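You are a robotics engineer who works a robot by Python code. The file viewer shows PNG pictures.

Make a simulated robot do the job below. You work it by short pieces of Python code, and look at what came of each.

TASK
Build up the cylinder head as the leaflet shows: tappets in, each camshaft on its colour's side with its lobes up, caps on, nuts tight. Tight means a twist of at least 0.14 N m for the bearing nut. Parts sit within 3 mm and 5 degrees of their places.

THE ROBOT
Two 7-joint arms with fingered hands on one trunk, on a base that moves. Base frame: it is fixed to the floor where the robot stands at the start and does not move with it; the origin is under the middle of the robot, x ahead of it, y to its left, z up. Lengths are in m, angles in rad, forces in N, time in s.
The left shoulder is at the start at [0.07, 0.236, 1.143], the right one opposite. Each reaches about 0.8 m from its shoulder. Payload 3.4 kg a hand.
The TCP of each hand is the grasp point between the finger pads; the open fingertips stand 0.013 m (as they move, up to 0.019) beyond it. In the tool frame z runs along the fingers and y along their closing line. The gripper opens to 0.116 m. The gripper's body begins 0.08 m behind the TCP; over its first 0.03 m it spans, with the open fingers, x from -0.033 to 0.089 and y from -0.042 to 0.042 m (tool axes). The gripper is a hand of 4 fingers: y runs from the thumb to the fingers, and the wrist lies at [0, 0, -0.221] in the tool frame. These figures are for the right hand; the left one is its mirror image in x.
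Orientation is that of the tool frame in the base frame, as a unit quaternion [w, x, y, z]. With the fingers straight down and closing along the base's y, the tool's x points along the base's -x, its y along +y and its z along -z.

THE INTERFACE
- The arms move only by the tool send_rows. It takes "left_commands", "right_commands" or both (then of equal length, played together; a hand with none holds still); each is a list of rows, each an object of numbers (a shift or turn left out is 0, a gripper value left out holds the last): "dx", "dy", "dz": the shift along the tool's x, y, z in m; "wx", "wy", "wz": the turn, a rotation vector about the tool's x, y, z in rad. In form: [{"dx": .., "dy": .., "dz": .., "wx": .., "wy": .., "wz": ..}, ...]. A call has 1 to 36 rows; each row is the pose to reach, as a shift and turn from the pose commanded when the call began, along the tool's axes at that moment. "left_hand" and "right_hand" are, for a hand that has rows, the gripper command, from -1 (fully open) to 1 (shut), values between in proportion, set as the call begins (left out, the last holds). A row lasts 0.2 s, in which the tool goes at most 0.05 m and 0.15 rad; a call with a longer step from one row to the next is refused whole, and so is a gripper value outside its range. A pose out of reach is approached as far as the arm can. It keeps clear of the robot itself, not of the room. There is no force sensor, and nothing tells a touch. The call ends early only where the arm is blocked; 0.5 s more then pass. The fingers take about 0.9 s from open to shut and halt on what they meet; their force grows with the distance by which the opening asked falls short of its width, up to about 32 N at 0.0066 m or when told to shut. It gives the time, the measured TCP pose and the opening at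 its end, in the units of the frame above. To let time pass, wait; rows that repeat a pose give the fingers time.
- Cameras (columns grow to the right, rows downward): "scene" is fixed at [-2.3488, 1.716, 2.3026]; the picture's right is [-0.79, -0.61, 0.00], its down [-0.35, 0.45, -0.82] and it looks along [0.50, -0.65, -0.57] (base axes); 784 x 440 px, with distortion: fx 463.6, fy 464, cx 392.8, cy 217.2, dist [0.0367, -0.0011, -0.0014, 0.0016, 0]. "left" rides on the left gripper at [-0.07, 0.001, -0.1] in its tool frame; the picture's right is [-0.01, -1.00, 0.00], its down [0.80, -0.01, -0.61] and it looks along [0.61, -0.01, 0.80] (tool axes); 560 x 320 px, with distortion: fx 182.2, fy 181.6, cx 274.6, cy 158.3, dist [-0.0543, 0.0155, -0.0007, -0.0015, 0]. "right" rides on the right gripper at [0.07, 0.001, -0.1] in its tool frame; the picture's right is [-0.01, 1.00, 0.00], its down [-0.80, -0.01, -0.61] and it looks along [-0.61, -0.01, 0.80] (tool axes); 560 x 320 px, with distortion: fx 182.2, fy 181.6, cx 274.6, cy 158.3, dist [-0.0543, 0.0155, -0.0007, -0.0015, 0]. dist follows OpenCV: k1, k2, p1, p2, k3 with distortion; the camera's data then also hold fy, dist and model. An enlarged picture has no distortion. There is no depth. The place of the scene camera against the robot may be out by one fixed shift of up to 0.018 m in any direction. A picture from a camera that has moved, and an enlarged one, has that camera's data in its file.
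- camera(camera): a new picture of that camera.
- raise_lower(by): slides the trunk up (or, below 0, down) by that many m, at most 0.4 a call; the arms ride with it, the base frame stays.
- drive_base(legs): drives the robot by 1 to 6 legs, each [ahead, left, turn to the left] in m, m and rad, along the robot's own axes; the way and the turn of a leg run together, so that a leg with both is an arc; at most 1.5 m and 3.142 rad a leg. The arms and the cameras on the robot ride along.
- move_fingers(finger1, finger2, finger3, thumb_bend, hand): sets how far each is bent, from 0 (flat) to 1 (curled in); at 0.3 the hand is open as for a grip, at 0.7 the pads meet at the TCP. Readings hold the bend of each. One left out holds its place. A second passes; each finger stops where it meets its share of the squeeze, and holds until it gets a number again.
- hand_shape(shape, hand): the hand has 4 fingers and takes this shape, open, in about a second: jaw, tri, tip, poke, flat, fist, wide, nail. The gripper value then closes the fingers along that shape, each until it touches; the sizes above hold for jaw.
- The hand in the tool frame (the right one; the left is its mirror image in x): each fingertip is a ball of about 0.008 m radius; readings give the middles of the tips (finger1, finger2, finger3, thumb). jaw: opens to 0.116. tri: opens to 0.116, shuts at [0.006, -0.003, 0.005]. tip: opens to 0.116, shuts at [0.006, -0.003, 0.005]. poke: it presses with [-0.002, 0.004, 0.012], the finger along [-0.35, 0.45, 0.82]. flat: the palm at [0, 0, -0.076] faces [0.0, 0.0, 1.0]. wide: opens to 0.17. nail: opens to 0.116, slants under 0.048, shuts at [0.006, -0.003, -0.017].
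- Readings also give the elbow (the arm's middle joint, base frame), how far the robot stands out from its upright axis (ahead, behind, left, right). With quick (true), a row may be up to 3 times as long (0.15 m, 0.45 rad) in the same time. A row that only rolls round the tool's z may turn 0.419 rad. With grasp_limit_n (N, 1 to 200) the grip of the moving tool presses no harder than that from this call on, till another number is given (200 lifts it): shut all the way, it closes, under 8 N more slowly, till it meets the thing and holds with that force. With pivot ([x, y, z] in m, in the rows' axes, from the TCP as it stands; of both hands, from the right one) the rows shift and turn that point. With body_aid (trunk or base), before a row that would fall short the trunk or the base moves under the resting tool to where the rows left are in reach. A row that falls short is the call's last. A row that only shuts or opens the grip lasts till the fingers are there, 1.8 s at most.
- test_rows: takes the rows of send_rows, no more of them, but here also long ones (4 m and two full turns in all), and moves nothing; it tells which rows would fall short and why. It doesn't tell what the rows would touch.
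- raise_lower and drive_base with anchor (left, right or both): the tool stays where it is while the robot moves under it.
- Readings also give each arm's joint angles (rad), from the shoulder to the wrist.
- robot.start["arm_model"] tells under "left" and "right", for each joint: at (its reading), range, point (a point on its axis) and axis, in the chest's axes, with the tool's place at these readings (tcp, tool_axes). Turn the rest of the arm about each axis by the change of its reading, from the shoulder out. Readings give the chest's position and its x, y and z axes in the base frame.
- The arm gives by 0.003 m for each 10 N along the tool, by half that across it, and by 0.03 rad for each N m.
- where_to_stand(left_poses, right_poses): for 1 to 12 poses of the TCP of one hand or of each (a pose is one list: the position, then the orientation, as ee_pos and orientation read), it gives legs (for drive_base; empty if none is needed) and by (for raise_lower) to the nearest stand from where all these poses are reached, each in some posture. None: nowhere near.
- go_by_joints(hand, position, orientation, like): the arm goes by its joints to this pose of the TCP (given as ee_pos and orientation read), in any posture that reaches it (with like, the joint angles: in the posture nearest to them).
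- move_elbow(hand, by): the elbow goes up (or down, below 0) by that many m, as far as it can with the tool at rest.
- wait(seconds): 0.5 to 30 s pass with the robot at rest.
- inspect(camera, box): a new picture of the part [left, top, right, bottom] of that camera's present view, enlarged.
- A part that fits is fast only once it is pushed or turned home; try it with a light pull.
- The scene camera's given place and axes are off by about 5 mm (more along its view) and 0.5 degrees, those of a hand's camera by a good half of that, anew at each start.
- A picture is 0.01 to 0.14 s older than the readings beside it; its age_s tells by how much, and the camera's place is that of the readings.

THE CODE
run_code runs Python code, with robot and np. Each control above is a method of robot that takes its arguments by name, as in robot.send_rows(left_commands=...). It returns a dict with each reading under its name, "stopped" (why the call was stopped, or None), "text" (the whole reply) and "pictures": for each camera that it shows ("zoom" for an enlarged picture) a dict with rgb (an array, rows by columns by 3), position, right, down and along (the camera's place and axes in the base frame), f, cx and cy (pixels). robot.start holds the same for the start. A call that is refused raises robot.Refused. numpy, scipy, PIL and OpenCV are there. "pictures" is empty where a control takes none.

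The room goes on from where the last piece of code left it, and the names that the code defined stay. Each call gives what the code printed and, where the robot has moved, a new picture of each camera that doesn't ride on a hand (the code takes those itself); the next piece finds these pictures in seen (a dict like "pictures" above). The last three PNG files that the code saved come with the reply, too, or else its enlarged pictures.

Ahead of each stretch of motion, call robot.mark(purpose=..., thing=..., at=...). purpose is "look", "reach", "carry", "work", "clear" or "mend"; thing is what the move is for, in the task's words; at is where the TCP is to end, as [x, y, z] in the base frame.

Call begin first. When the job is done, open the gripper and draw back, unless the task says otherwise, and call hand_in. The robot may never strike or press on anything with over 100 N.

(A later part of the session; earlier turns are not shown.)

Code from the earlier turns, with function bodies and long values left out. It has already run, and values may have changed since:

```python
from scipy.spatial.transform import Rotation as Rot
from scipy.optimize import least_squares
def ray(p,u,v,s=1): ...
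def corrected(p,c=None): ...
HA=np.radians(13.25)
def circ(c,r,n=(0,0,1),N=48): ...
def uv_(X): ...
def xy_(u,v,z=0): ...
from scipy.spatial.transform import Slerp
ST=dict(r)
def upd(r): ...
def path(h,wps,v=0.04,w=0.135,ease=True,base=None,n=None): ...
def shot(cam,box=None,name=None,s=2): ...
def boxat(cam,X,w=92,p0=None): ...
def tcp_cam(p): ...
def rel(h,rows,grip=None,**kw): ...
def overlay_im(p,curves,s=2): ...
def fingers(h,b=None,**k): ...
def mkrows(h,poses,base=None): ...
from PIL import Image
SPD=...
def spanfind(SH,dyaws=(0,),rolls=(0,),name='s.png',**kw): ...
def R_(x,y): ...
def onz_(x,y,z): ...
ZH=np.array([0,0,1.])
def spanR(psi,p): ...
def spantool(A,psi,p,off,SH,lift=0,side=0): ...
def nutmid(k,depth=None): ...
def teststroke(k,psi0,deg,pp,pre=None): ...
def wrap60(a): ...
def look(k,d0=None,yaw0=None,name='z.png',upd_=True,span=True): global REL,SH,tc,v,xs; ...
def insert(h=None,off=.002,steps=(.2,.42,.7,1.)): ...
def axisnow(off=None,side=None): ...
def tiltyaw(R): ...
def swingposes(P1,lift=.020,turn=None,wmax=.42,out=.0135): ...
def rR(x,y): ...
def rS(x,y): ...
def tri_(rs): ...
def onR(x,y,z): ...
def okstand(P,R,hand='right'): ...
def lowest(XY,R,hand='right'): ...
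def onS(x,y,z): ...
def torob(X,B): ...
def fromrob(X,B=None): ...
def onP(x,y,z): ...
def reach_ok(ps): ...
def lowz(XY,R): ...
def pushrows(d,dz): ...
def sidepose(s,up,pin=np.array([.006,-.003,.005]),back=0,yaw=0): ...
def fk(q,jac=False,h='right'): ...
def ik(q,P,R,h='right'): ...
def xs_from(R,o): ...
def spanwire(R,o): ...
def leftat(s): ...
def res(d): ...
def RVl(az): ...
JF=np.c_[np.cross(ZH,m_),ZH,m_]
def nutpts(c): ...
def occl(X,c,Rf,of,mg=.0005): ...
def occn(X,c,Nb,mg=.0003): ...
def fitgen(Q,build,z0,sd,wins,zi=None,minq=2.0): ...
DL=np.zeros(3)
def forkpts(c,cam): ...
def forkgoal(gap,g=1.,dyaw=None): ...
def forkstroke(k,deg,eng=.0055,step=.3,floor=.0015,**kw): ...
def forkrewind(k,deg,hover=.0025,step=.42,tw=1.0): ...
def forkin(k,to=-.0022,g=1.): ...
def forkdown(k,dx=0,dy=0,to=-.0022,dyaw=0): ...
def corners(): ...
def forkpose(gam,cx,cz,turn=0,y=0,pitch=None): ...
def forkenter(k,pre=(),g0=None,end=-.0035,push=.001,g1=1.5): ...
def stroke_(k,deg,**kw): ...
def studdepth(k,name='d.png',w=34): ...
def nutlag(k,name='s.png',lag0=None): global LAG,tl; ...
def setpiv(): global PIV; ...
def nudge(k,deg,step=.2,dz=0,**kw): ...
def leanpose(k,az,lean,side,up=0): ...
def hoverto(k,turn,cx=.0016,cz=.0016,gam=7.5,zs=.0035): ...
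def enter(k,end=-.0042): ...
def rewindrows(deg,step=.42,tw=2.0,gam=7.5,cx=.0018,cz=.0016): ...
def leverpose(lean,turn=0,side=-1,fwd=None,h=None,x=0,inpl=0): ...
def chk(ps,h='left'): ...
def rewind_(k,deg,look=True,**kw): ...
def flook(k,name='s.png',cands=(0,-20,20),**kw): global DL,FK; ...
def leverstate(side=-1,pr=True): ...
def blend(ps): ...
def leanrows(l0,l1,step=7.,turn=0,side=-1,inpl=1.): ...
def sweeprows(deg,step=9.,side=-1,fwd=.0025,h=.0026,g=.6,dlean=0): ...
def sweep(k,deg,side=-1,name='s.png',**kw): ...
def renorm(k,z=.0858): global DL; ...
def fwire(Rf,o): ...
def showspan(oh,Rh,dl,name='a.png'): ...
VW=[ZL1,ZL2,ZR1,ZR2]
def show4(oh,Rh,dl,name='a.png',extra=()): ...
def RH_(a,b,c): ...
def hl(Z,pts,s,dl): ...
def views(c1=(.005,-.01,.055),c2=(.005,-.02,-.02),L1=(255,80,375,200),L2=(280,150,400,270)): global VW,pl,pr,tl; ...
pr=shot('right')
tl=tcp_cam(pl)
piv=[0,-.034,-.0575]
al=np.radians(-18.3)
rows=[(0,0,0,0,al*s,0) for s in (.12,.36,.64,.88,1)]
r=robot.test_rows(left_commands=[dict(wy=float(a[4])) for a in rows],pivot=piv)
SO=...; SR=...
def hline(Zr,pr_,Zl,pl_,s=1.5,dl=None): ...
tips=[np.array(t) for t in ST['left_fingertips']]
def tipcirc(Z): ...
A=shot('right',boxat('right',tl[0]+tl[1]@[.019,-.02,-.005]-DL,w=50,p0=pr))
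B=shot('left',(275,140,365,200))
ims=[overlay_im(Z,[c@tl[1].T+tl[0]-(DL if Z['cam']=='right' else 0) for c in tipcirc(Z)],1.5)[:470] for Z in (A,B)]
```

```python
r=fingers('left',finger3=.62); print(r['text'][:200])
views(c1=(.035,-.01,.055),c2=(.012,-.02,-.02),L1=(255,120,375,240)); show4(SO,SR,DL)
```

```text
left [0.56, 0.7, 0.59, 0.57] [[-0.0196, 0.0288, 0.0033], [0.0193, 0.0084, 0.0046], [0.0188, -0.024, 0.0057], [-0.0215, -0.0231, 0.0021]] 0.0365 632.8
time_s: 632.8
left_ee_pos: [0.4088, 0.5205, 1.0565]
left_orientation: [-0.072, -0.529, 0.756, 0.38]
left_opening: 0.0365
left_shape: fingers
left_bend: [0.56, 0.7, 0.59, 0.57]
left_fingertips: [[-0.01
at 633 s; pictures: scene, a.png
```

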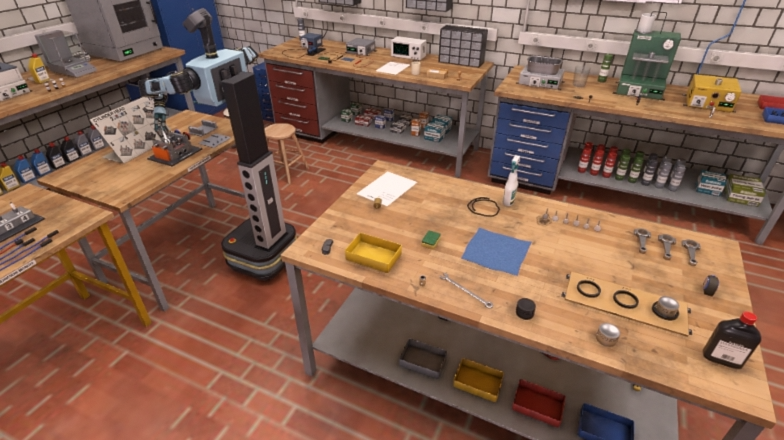

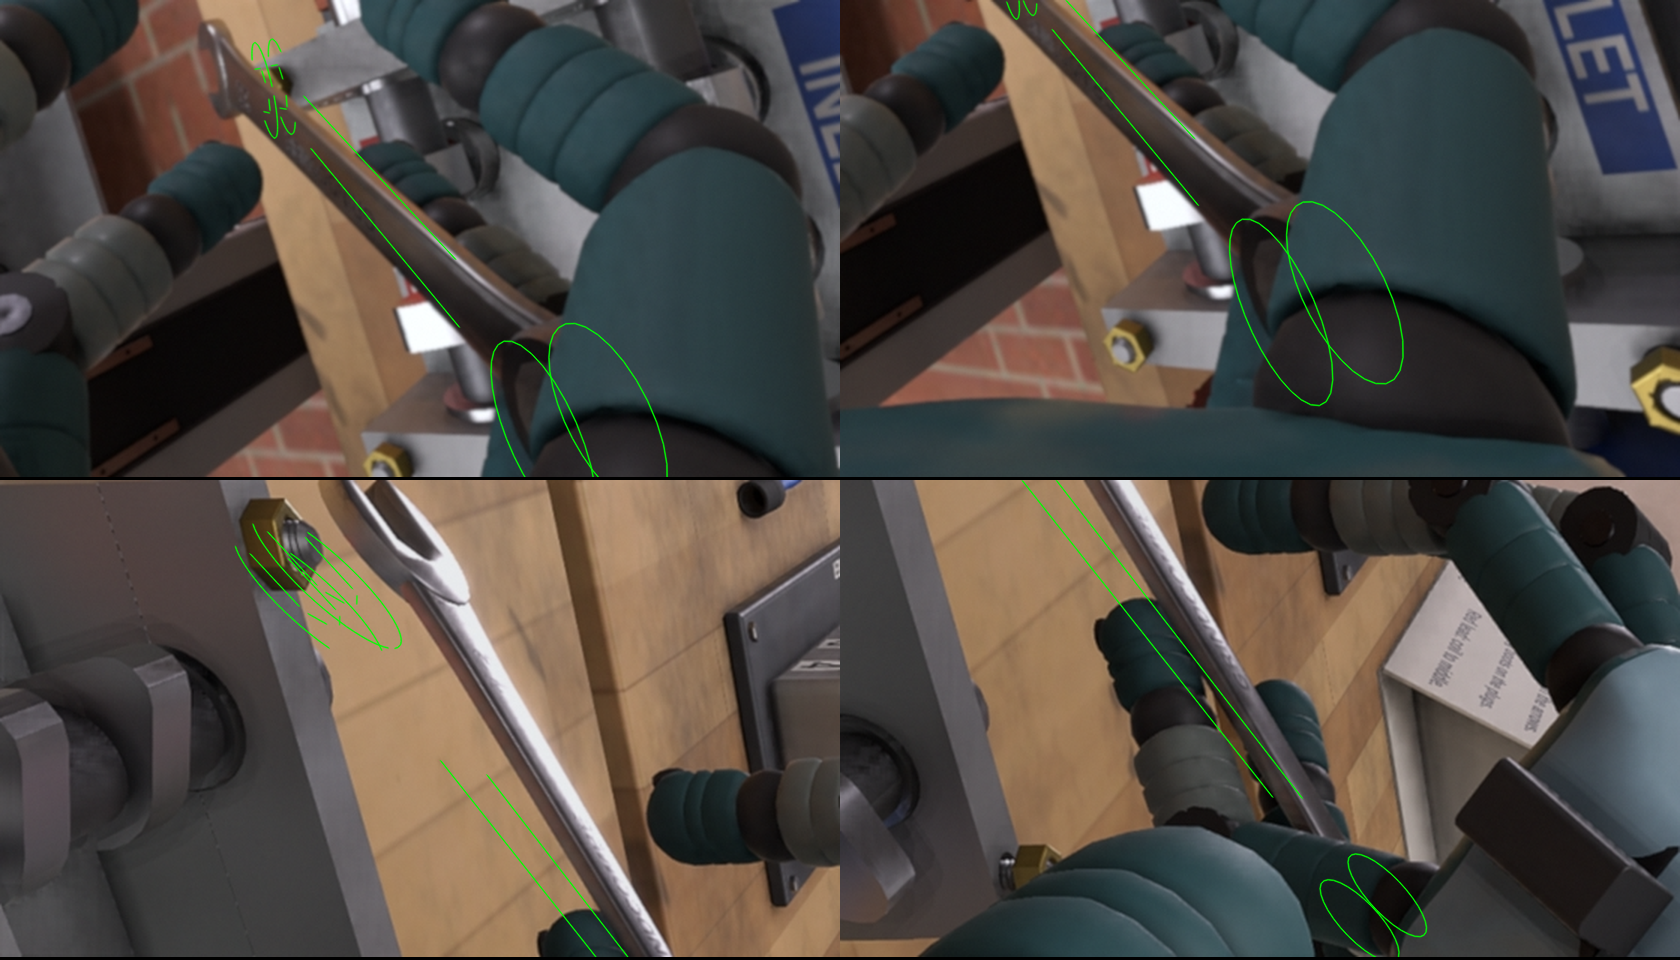

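```python
fingers('left',finger2=.77); fingers('left',finger3=.85)
views(c1=(.04,.02,.055),c2=(.012,-.015,-.02),L1=(215,120,335,240)); show4(SO,SR,DL)
```

```text
left [0.56, 0.77, 0.62, 0.56] [[-0.0196, 0.0288, 0.0033], [0.0191, -0.0039, -0.0038], [0.0193, -0.02, 0.0037], [-0.0203, -0.0218, 0.0007]] 0.0357 634.1
left [0.56, 0.77, 0.64, 0.56] [[-0.0196, 0.0288, 0.0033], [0.0185, -0.0025, -0.0039], [0.0183, -0.0171, 0.0048], [-0.0203, -0.0218, 0.0007]] 0.0359 635.1
at 635 s; pictures: scene, a.png
```

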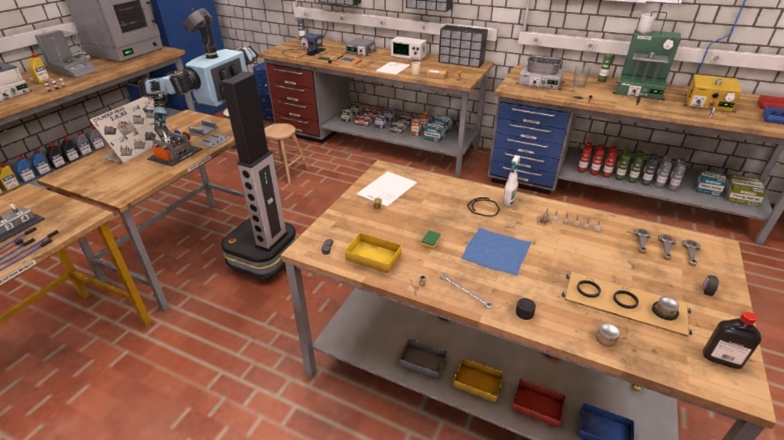

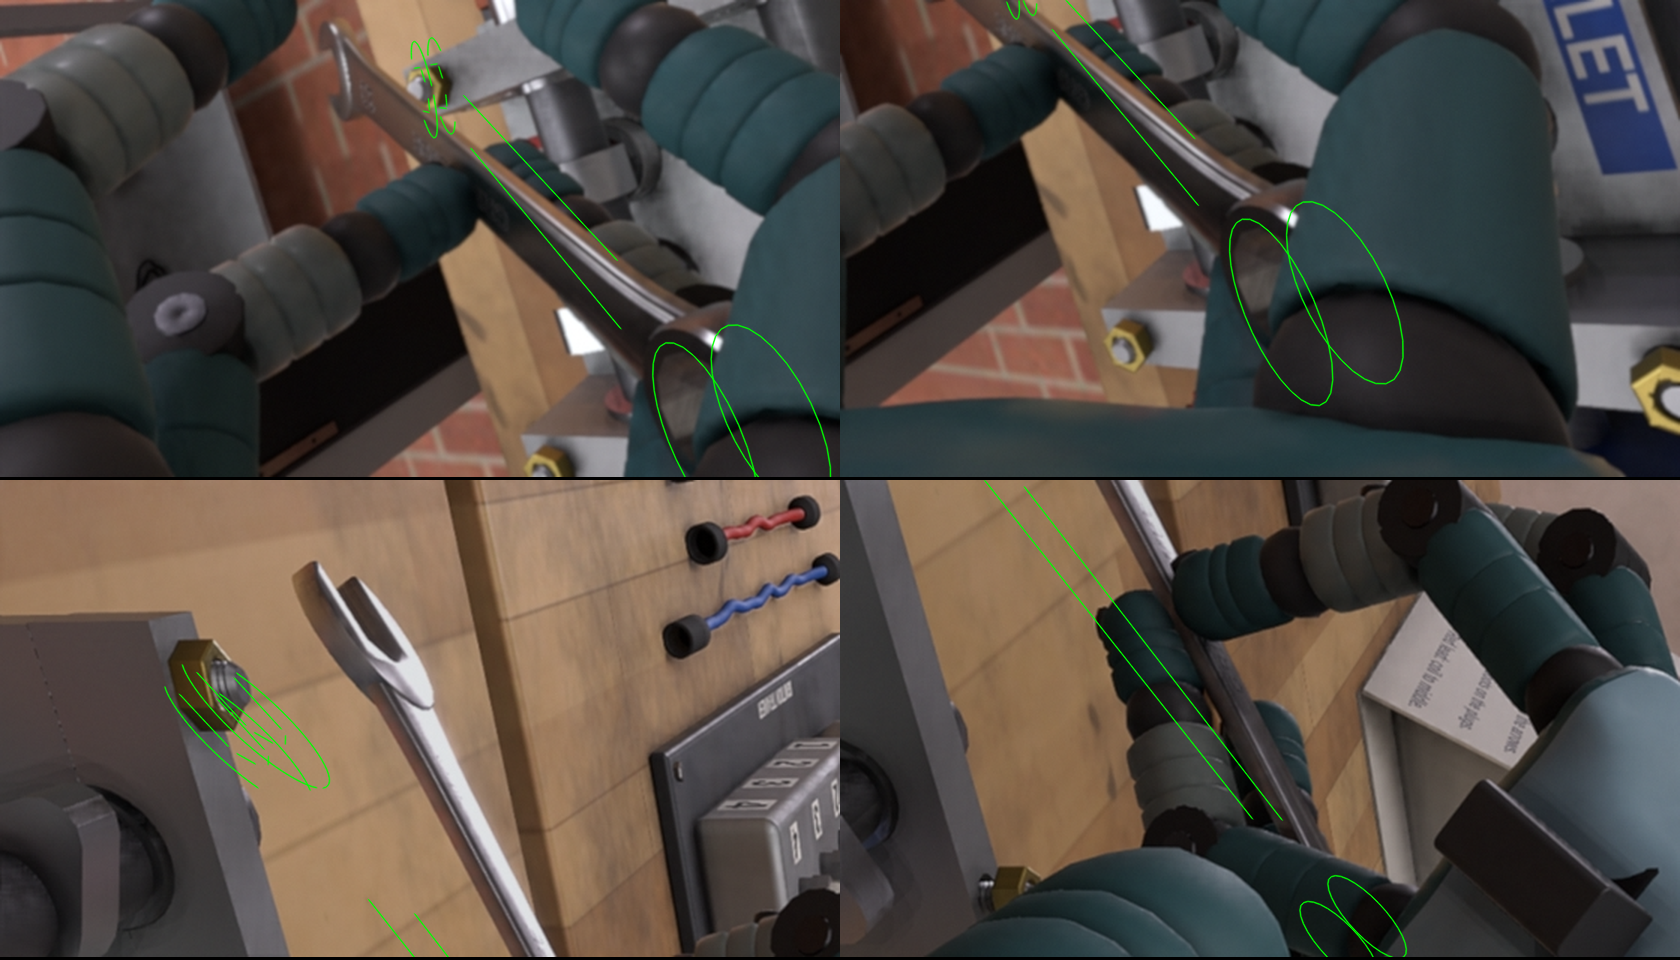

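```python
fingers('left',finger2=.72,finger3=.85)
views(c1=(.04,.02,.055),c2=(.012,-.015,-.02),L1=(215,120,335,240)); show4(SO+[0,1,0],SR,DL)
```

```text
left [0.56, 0.67, 0.72, 0.57] [[-0.0196, 0.0288, 0.0033], [0.0185, 0.0107, 0.0071], [0.0187, -0.005, 0.002], [-0.0216, -0.0205, 0.0011]] 0.0347 636.5
at 637 s; pictures: scene, a.png
```

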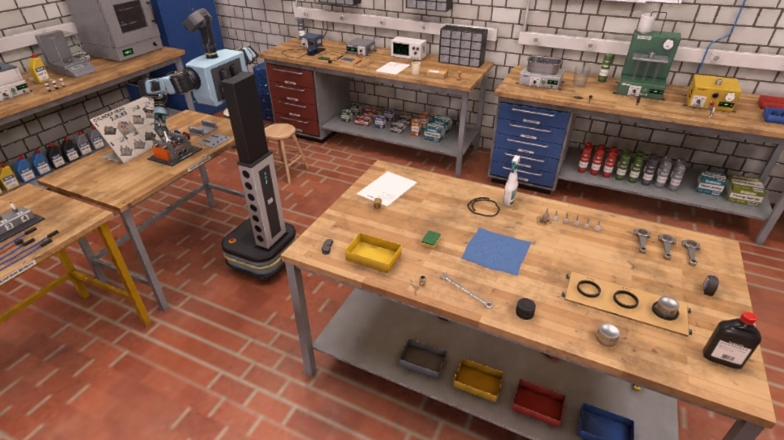

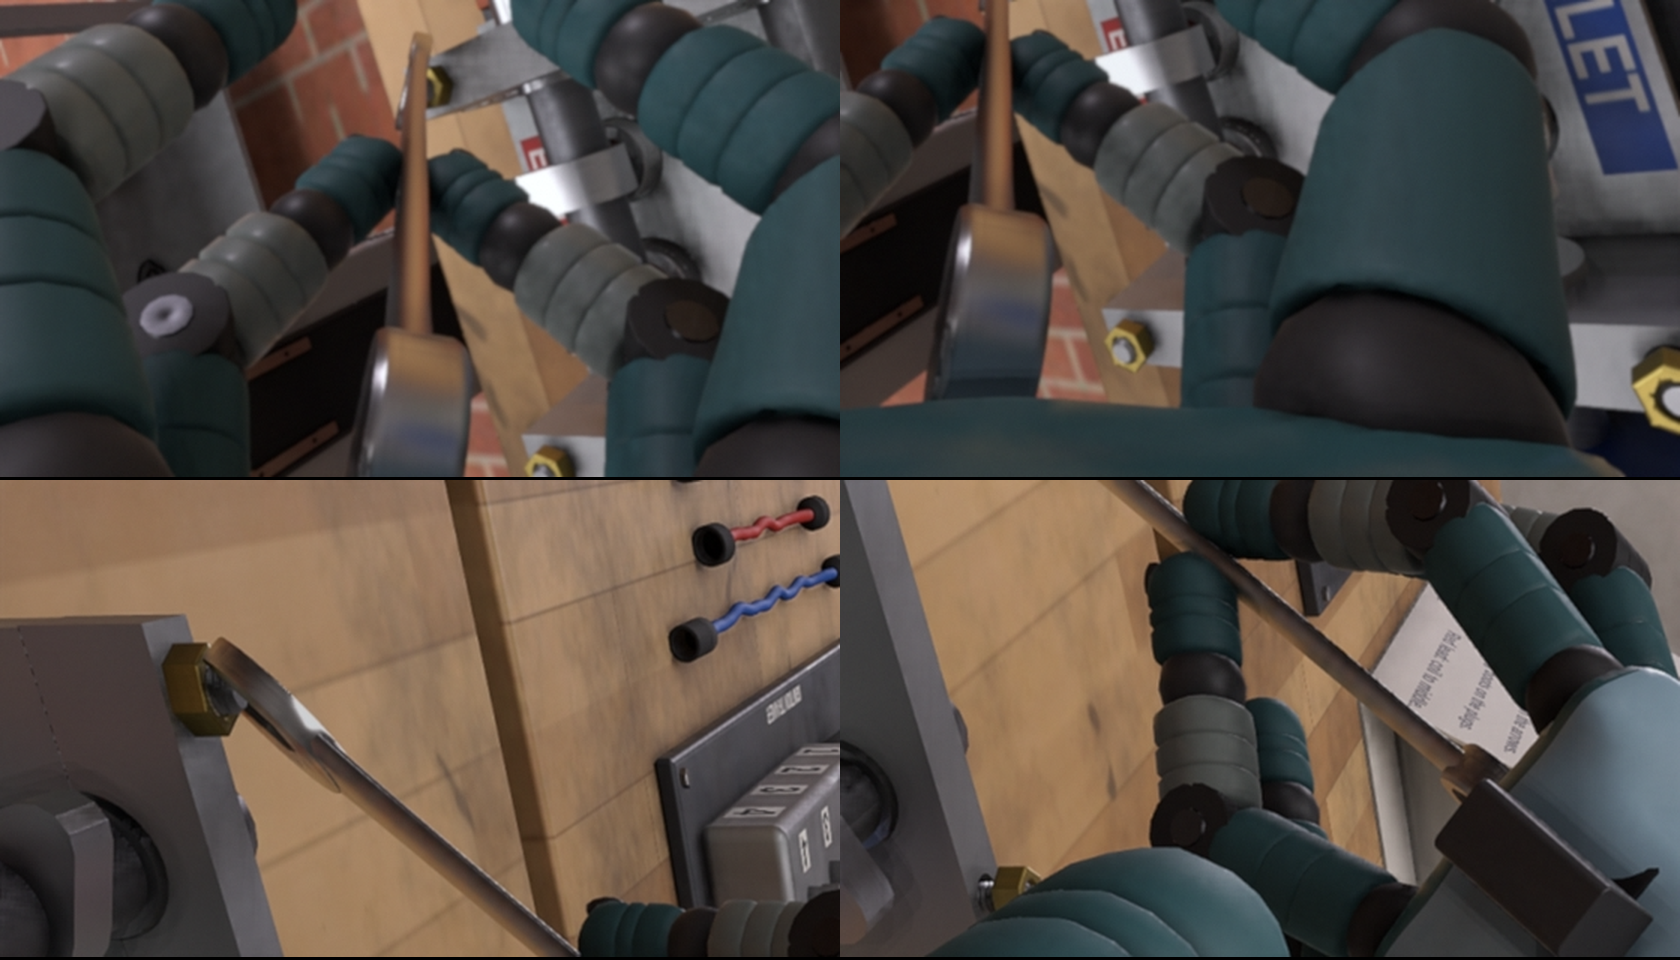

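```python
fingers('left',finger2=.77,finger3=.755)
views(c1=(.04,.0,.055),c2=(.012,-.005,-.02),L1=(215,120,335,240),L2=(235,125,315,185)); show4(SO+[0,1,0],SR,DL)
```

```text
left [0.56, 0.66, 0.74, 0.57] [[-0.0196, 0.0288, 0.0033], [0.0191, 0.0137, 0.0059], [0.0188, -0.0013, 0.0001], [-0.0216, -0.0205, 0.0011]] 0.0347 637.5
at 638 s; pictures: scene, a.png
```

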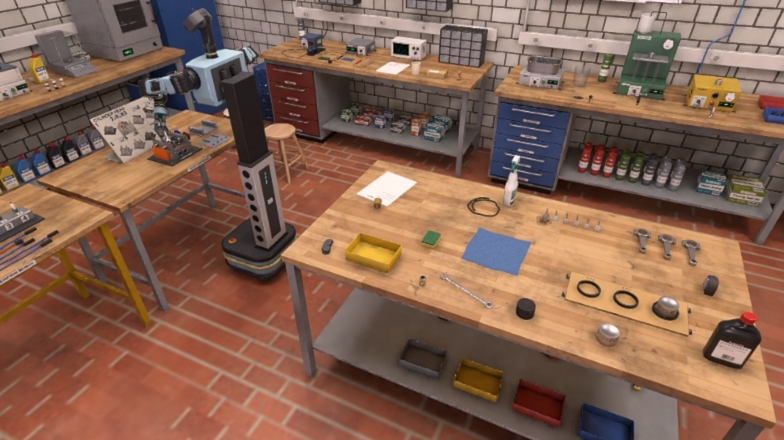

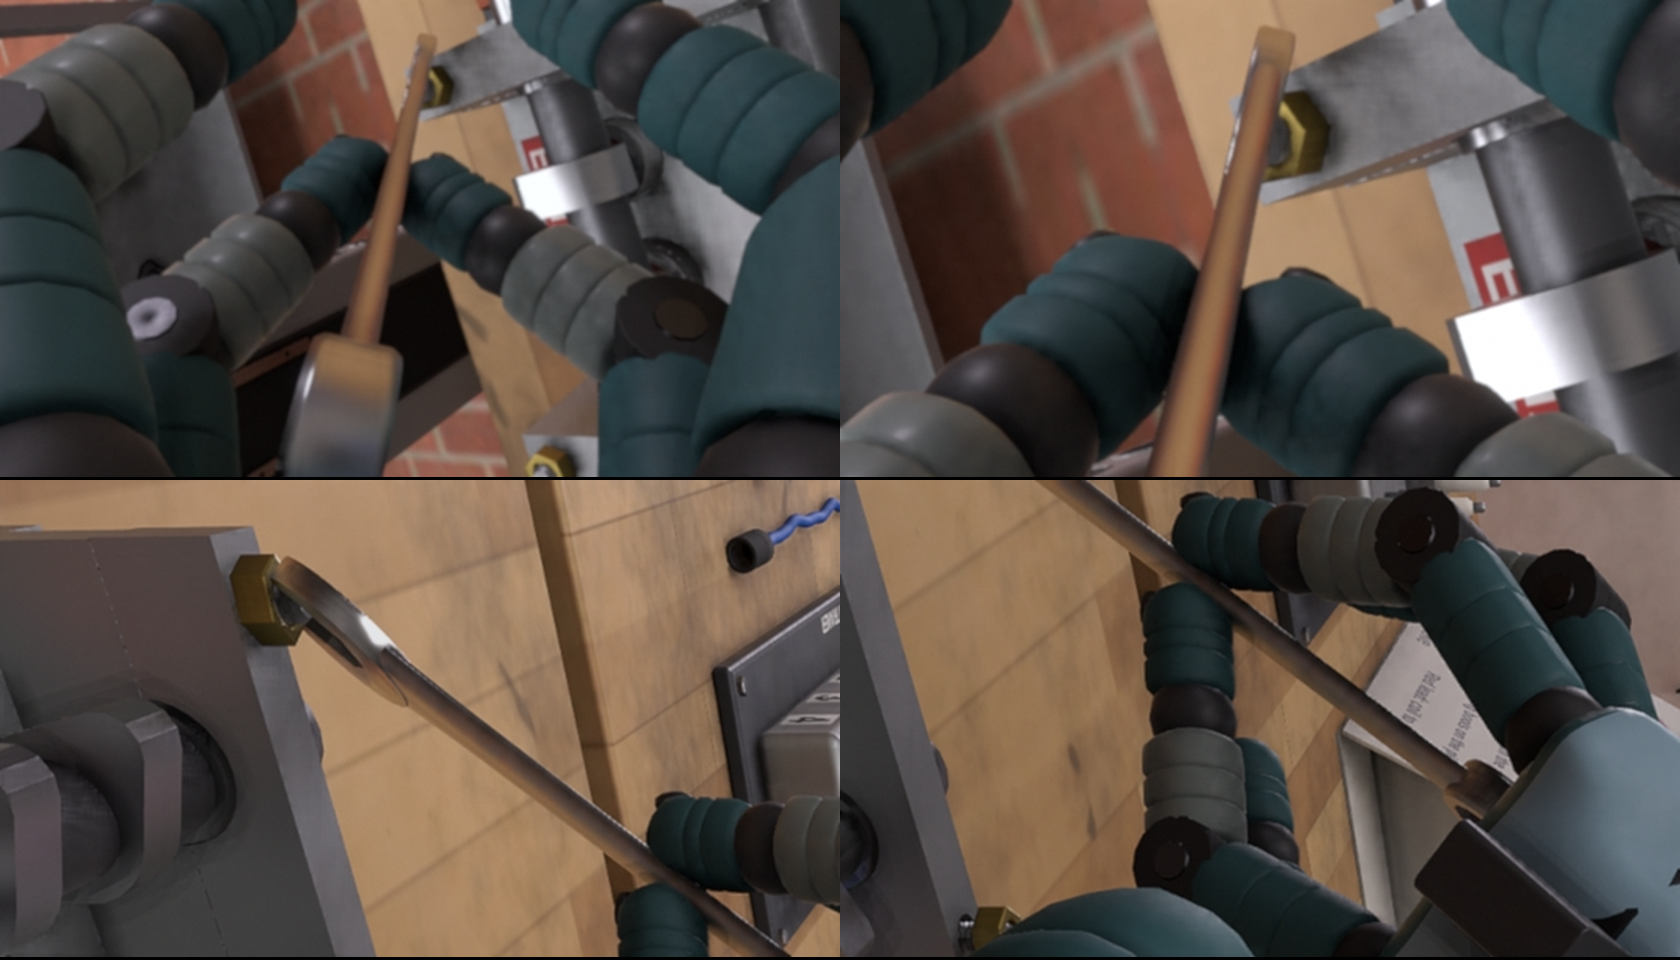

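```python
fingers('left',finger2=.78,finger3=.71)
views(c1=(.04,.0,.055),c2=(.012,-.005,-.02),L1=(215,120,335,240),L2=(235,125,315,185)); show4(SO+[0,1,0],SR,DL)
```

```text
left [0.56, 0.73, 0.67, 0.57] [[-0.0196, 0.0288, 0.0033], [0.0189, 0.0026, 0.0011], [0.0191, -0.012, 0.0051], [-0.0216, -0.0205, 0.0011]] 0.0347 638.9
at 639 s; pictures: scene, a.png
```

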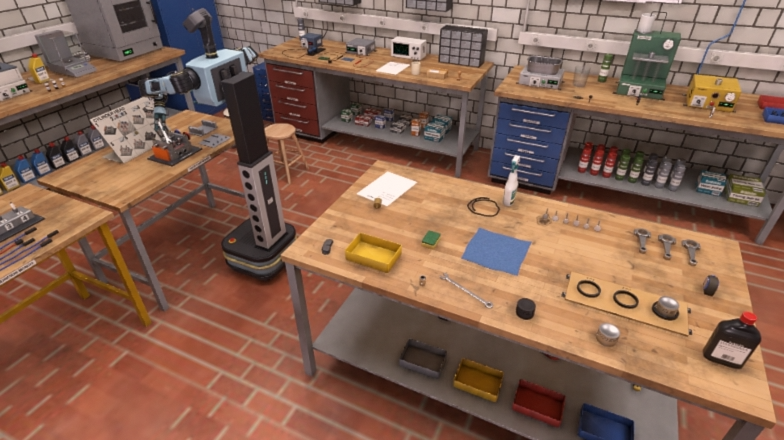

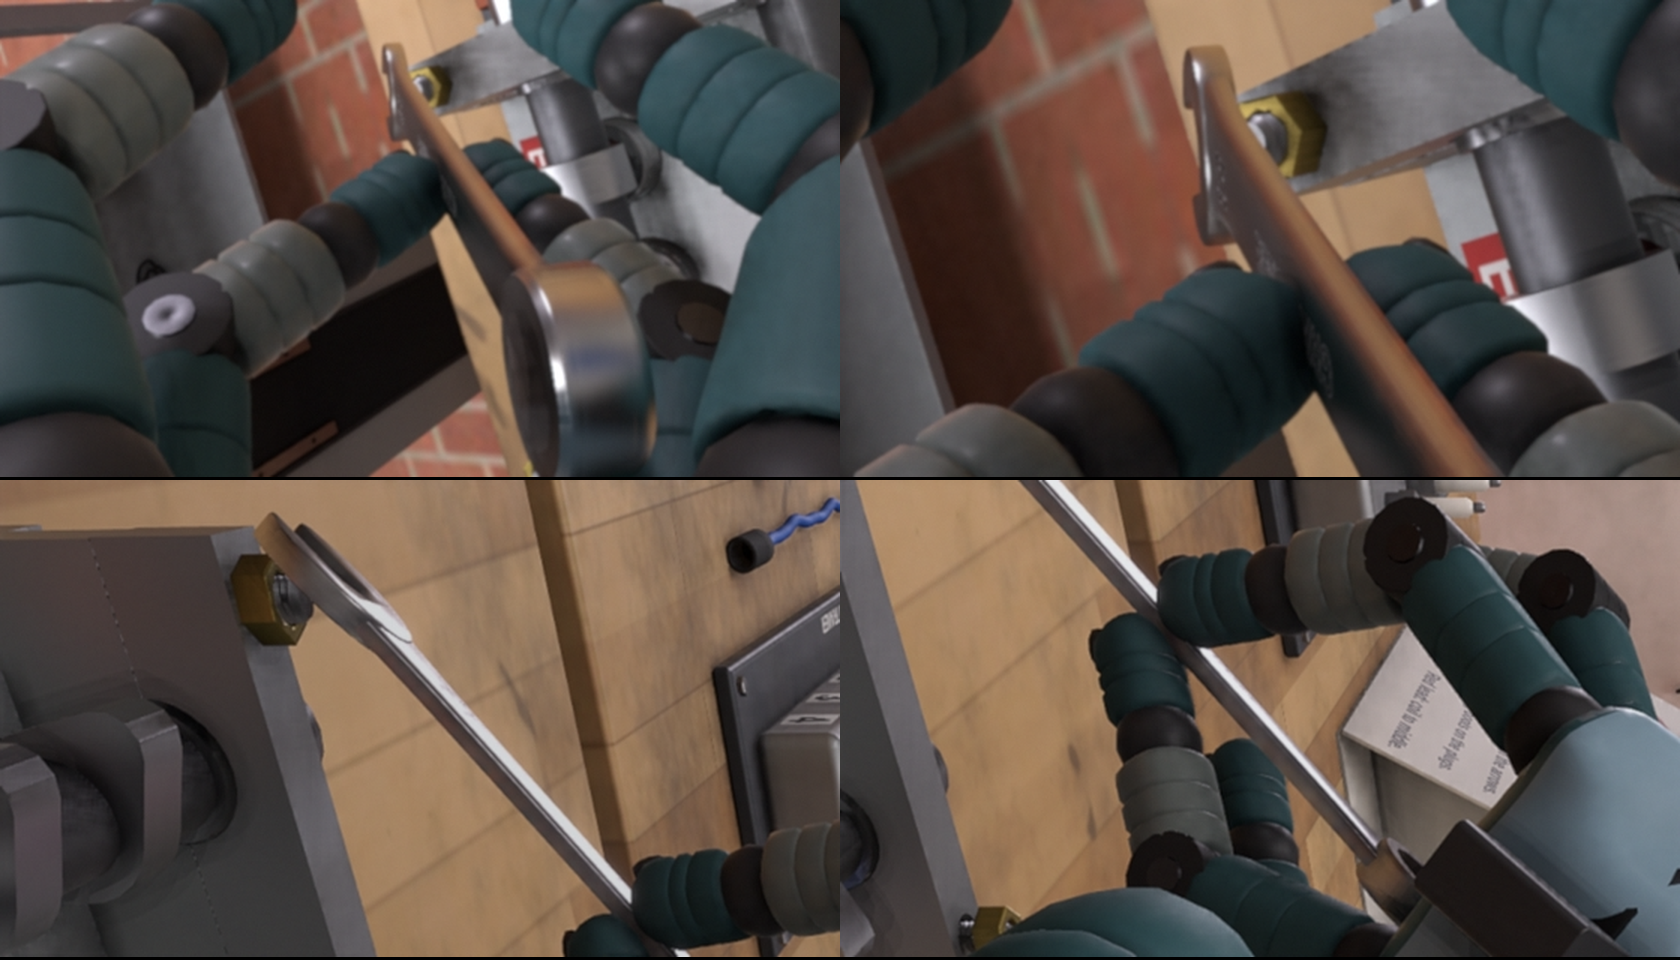

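```python
fingers('left',finger2=.727,finger3=.72)
views(c1=(.04,.0,.055),c2=(.012,-.005,-.02),L1=(215,120,335,240),L2=(235,125,315,185)); show4(SO+[0,1,0],SR,DL)
```

```text
left [0.56, 0.69, 0.71, 0.57] [[-0.0196, 0.0288, 0.0033], [0.0186, 0.0099, 0.0049], [0.0187, -0.005, 0.0036], [-0.0216, -0.0205, 0.0011]] 0.0347 640.2
at 640 s; pictures: scene, a.png
```

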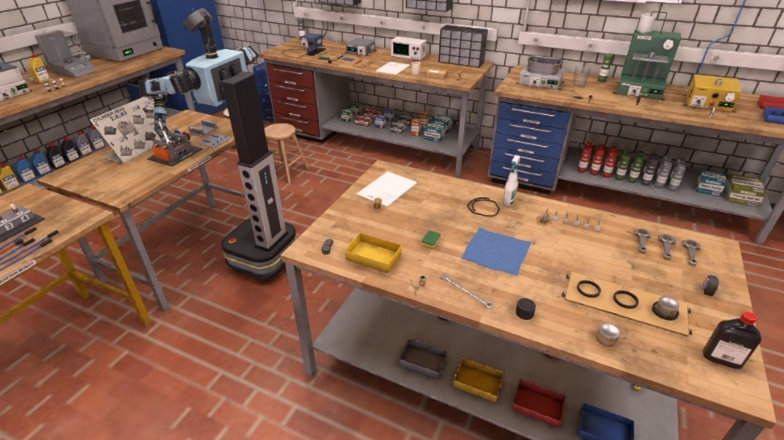

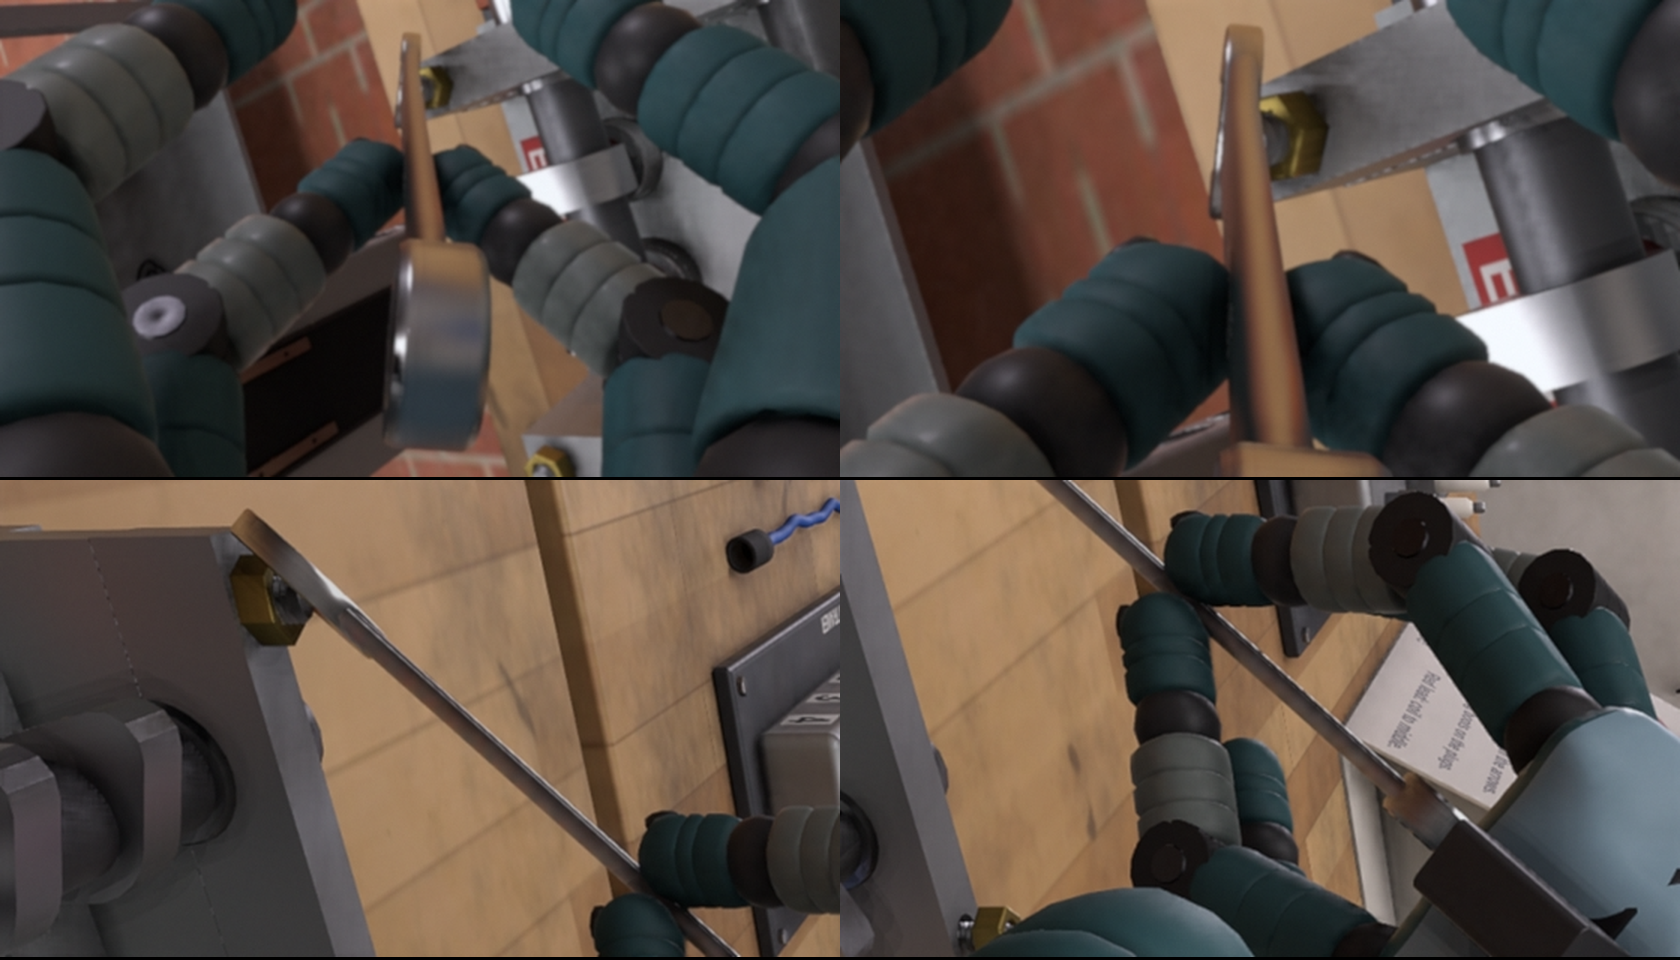

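```python
def rayh(Z,u,v,s=1.5):
    o,r=ray(corrected(Z),u,v,s); return tl[1].T@(o+(DL if Z['cam']=='right' else 0)-tl[0]),tl[1].T@r/np.linalg.norm(r)
RINGF=np.array([SPD['L'],SPD['yo'],0])@JF
def fitman(tang,pts,z0):
    pin=np.mean(ST['left_fingertips'][1:3],0)
    def f(z):
        o=z[:3]; R=RH_(*z[3:]); out=[]
        for (c,r),C,rad in tang:
            P=o+R@C; d=np.cross(r,R[:,1]); d/=np.linalg.norm(d); out.append(((P-c)@d-rad)/.0003); e=np.cross(d,r); out.append((P-c)@e/.0005)
        for (c,r),C in pts: P=o+R@C-c; out+=list((P-r*(P@r))/.001)
        out.append((R.T@(pin-o))[1]/.0005); out.append(z[5]/10); return np.array(out)
    r=least_squares(f,z0,x_scale=[.001]*3+[1]*3); z=r.x; R=RH_(*z[3:]); q=JF@(R.T@(pin-z[:3])); print(np.round(z[:3]*1e3,1),np.round(z[3:],1),'res',np.round(r.fun,1),'pinch at s %.1f, across %.1f'%(q[0]*1e3,(q[1]-SPD['yo'])*1e3)); return z[:3],R
c,r=rayh(VW[0],410,34); print(np.cross(r,[0,1,0]))
sg=-np.sign(np.cross(r,[0,1,0])[0])*-1
SO,SR=fitman([(rayh(VW[0],411,34),np.array([0,0,-SPD['oc']]),sg*SPD['R']),(rayh(VW[0],446,244),RINGF,sg*SPD['ro']),(rayh(VW[0],432,446),RINGF,-sg*SPD['ro'])],[(rayh(VW[2],241,518),np.array([.008,0,.009]))],np.r_[.05,0,.1,0,33,0])
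show4(SO,SR,DL)
```

```text
[-0.8787  0.      0.4771]
[34.9 -8.9 65.4] [ 12.1  37.8 -29.4] res [ -7.7 -11.2  12.1  10.9 -13.3  -0.2   3.3  49.5  16.3  21.8  -2.9] pinch at s 63.1, across -9.0
at 640 s; pictures: a.png
```

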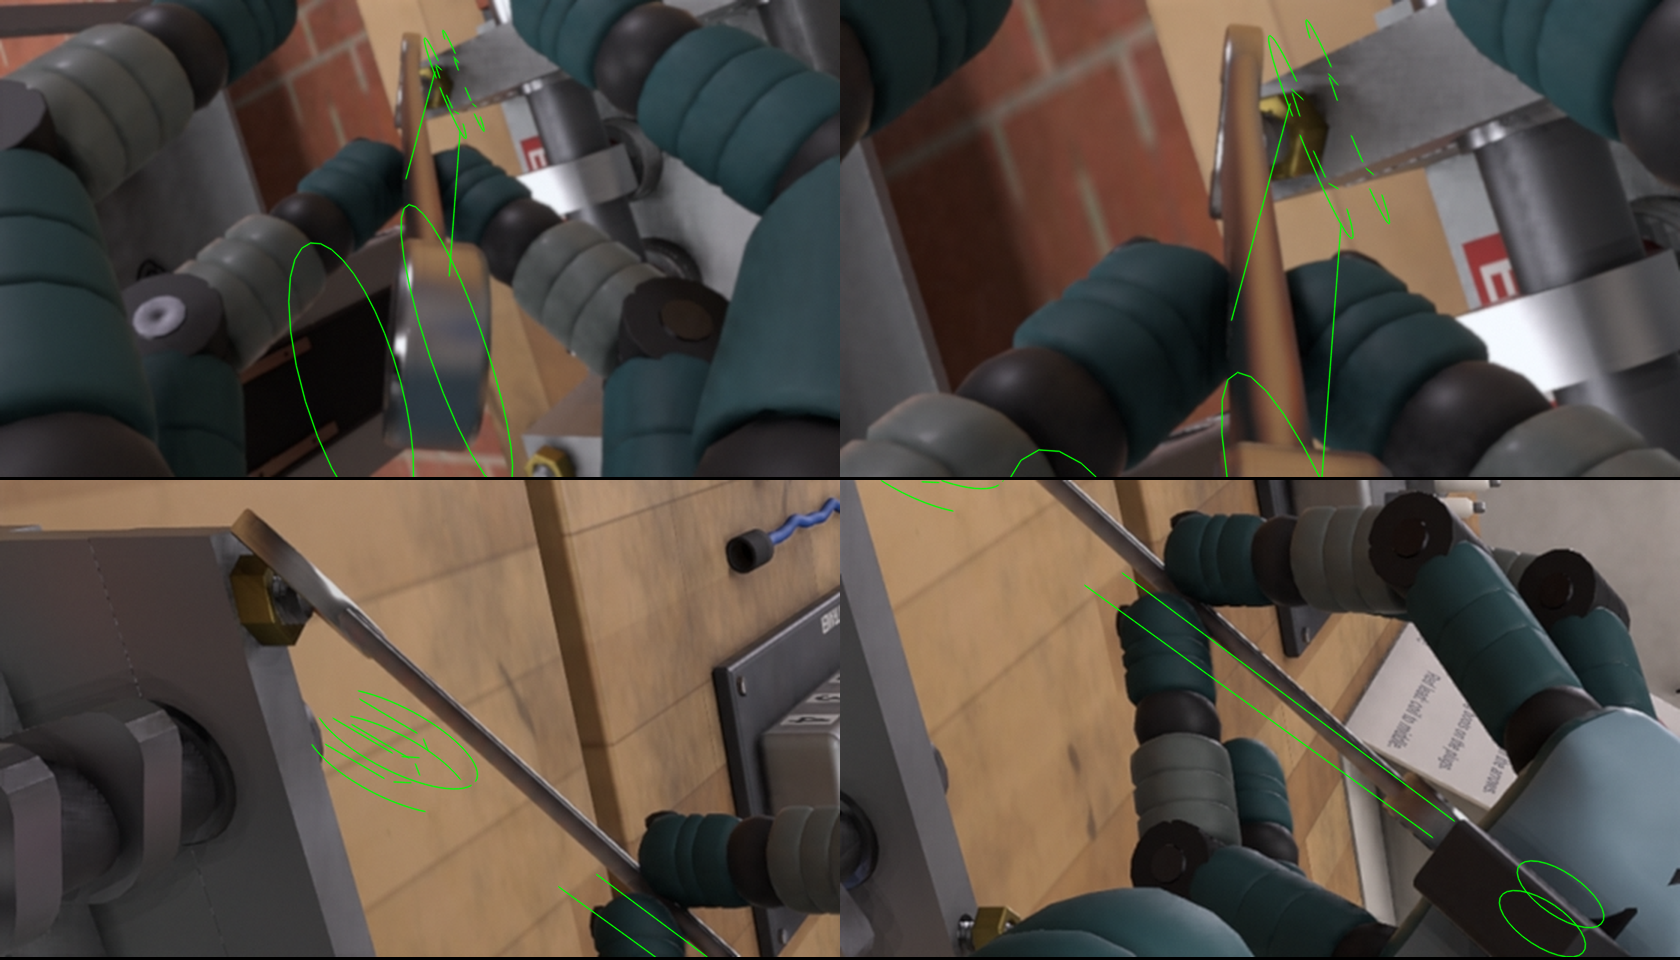

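```python
SO,SR=fitman([(rayh(VW[0],411,34),np.array([0,0,-SPD['oc']]),sg*SPD['R']),(rayh(VW[0],446,244),RINGF,sg*SPD['ro']),(rayh(VW[0],432,446),RINGF,-sg*SPD['ro'])],[(rayh(VW[2],241,38),np.array([.008,0,.009]))],np.r_[.05,0,.1,0,33,0])
show4(SO,SR,DL)
```

```text
[48.1  5.8 87.3] [-5.5 35.7  9.6] res [-0.3  0.3 -1.7 -0.   2.   0.5 -1.8 -0.2 -1.3  0.9  1. ] pinch at s 88.1, across -4.1
at 640 s; pictures: a.png
```

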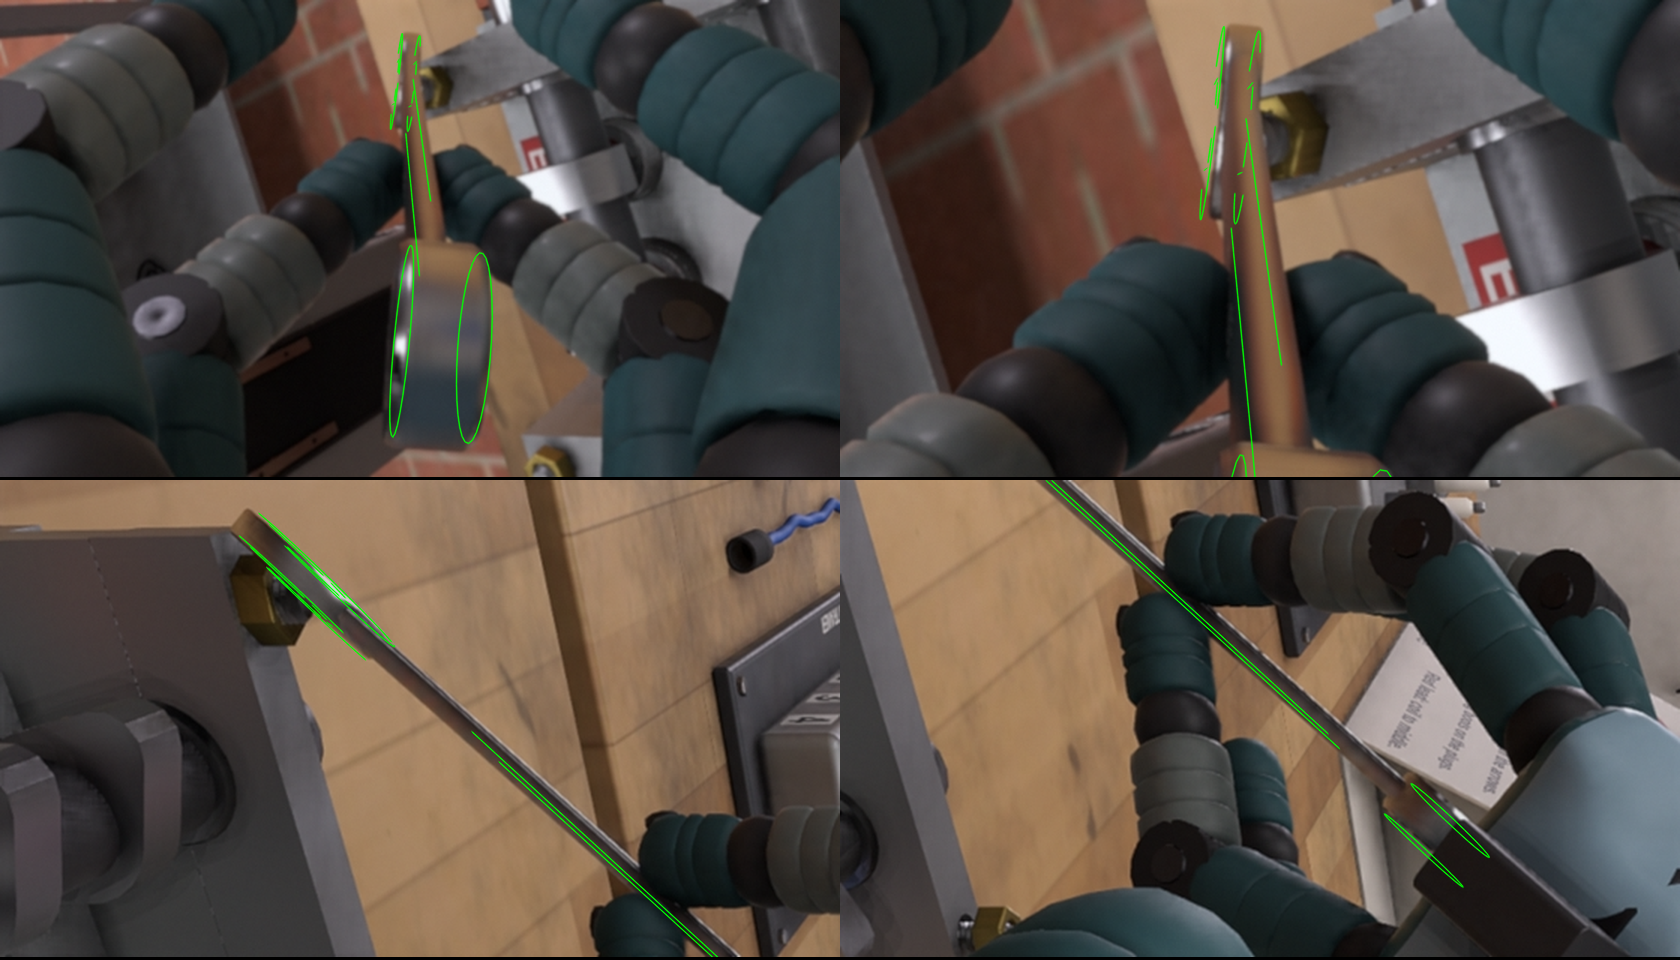

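```python
U_=np.array([np.cos(HA),np.sin(HA),0]); V_=np.cross(ZH,U_)
def P_(u,v,z): return xy_(u,v)+ZH*z
RfH=np.c_[-V_*.9636+ZH*.2673,-U_,-V_*.2673-ZH*.9636]; OH=P_(.49,.275,1.075)
def sp(s,a=0): return np.array([s,SPD['yo']+a,0])@JF
SR1=RH_(-1,35.7,3); SO1=np.array([.048,.003,.0873])
RL1=RfH@SR1.T; PL1=OH-RL1@SO1
pl=shot('left'); pr=shot('right'); tl=tcp_cam(pl); tr=tcp_cam(pr)
RR1=np.c_[ZH,U_,V_]; PR1=OH+RfH@sp(.022)-RR1@[.019,0,.003]
psL=path('left',[(tl[0]+ZH*.03,tl[1]),(PL1+(tl[0]-PL1)*.45+ZH*.01,Slerp([0,1],Rot.from_matrix([tl[1],RL1]))(.55).as_matrix()),(PL1,RL1)],v=.022,w=.1,base=tl)
psR=path('right',[(PR1-V_*.05,RR1)],base=tr,n=len(psL))
print(len(psL),np.round(uv_(PL1),3),np.round(uv_(PR1),3),np.degrees(Rot.from_matrix(tl[1].T@RL1).magnitude()))
print(np.round(chk(psL)[[0,len(psL)//2,-1]],2)); print(np.round(chk(psR,'right')[[0,-1]],2))
r=robot.test_rows(left_commands=mkrows('left',psL,tl),right_commands=mkrows('right',psR,tr)); print(r['text'][:700])
print(np.round(Rot.from_matrix(tr[1].T@RR1).as_rotvec(),2))
```

```text
11 [0.492 0.29  1.174] [0.49  0.275 1.078] 49.08102339112343
[[ 1.36  0.1  -1.94  0.99 -1.6   1.92  0.34]
 [ 1.49  0.21 -1.8   1.38 -1.56  1.85  0.91]
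 [ 1.59  0.2  -1.71  1.62 -1.6   1.78  1.45]]
[[ 1.19  1.08 -1.94  1.65  0.2   1.04  0.86]
 [ 1.16  0.64 -2.16  1.36  0.56  1.01  2.03]]
every row is in reach
left fingertips at the last pose, as now bent (base frame): [[0.379, 0.407, 1.179], [0.407, 0.379, 1.165], [0.422, 0.382, 1.167], [0.427, 0.422, 1.182]]
right fingertips at the last pose, as now bent (base frame): [[0.461, 0.344, 1.098], [0.461, 0.344, 1.06], [0.388, 0.326, 1.06], [0.387, 0.327, 1.098]]
[-0.   -0.01  1.57]
at 640 s; pictures: scene
```

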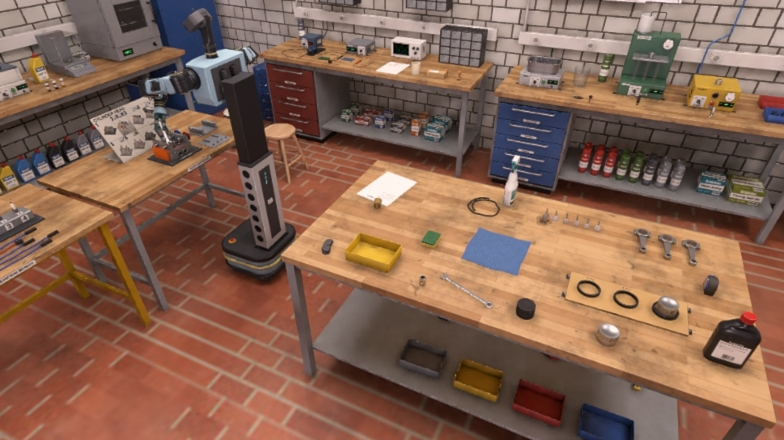

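```python
psL=path('left',[(tl[0]+ZH*.03,tl[1]),(PL1+(tl[0]-PL1)*.45+ZH*.012,Slerp([0,1],Rot.from_matrix([tl[1],RL1]))(.55).as_matrix()),(PL1,RL1)],v=.022,w=.1,base=tl,n=14)
psR=path('right',[(PR1-V_*.05,RR1)],base=tr,n=14)
print(np.round([uv_(p+R@SO) for p,R in psL],3))
def send2(pL,pR,**kw):
    a=dict(left_commands=mkrows('left',pL,tl),right_commands=mkrows('right',pR,tr)); r=robot.test_rows(**a)
    if not r['text'].startswith('every row'): print(r['text'][:600]); return
    upd(robot.send_rows(**a,**kw)); print(ST['time_s'],ST['left_fingertips'],ST['right_fingertips'])
robot.mark(purpose='mend',thing='spanner',at=[float(a) for a in PL1])
send2(psL,psR)
pl=shot('left'); pr=shot('right'); tl=tcp_cam(pl); tr=tcp_cam(pr)
VW=[shot('left',(215,120,335,240)),shot('left',(235,125,315,185)),shot('right',boxat('right',OH+[0,0,.005],w=130,p0=pr)),shot('right',(170,0,390,125))]
show4(SO1,SR1,DL)
```

```text
[[0.45  0.43  0.994]
 [0.45  0.43  1.011]
 [0.453 0.424 1.019]
 [0.455 0.413 1.024]
 [0.458 0.398 1.027]
 [0.46  0.38  1.03 ]
 [0.462 0.363 1.034]
 [0.465 0.346 1.038]
 [0.469 0.332 1.044]
 [0.473 0.319 1.05 ]
 [0.477 0.306 1.057]
 [0.481 0.293 1.064]
 [0.485 0.28  1.072]
 [0.487 0.275 1.075]]
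644.3 [[-0.0196, 0.0288, 0.0033], [0.0186, 0.0099, 0.0049], [0.0182, -0.0053, 0.0013], [-0.0216, -0.0205, 0.0011]] [[0.0188, 0.0384, 0.0051], [-0.0182, 0.038, 0.0047], [-0.0188, -0.0373, 0.004], [0.0184, -0.0382, 0.0047]]
at 644 s; pictures: scene, a.png
```

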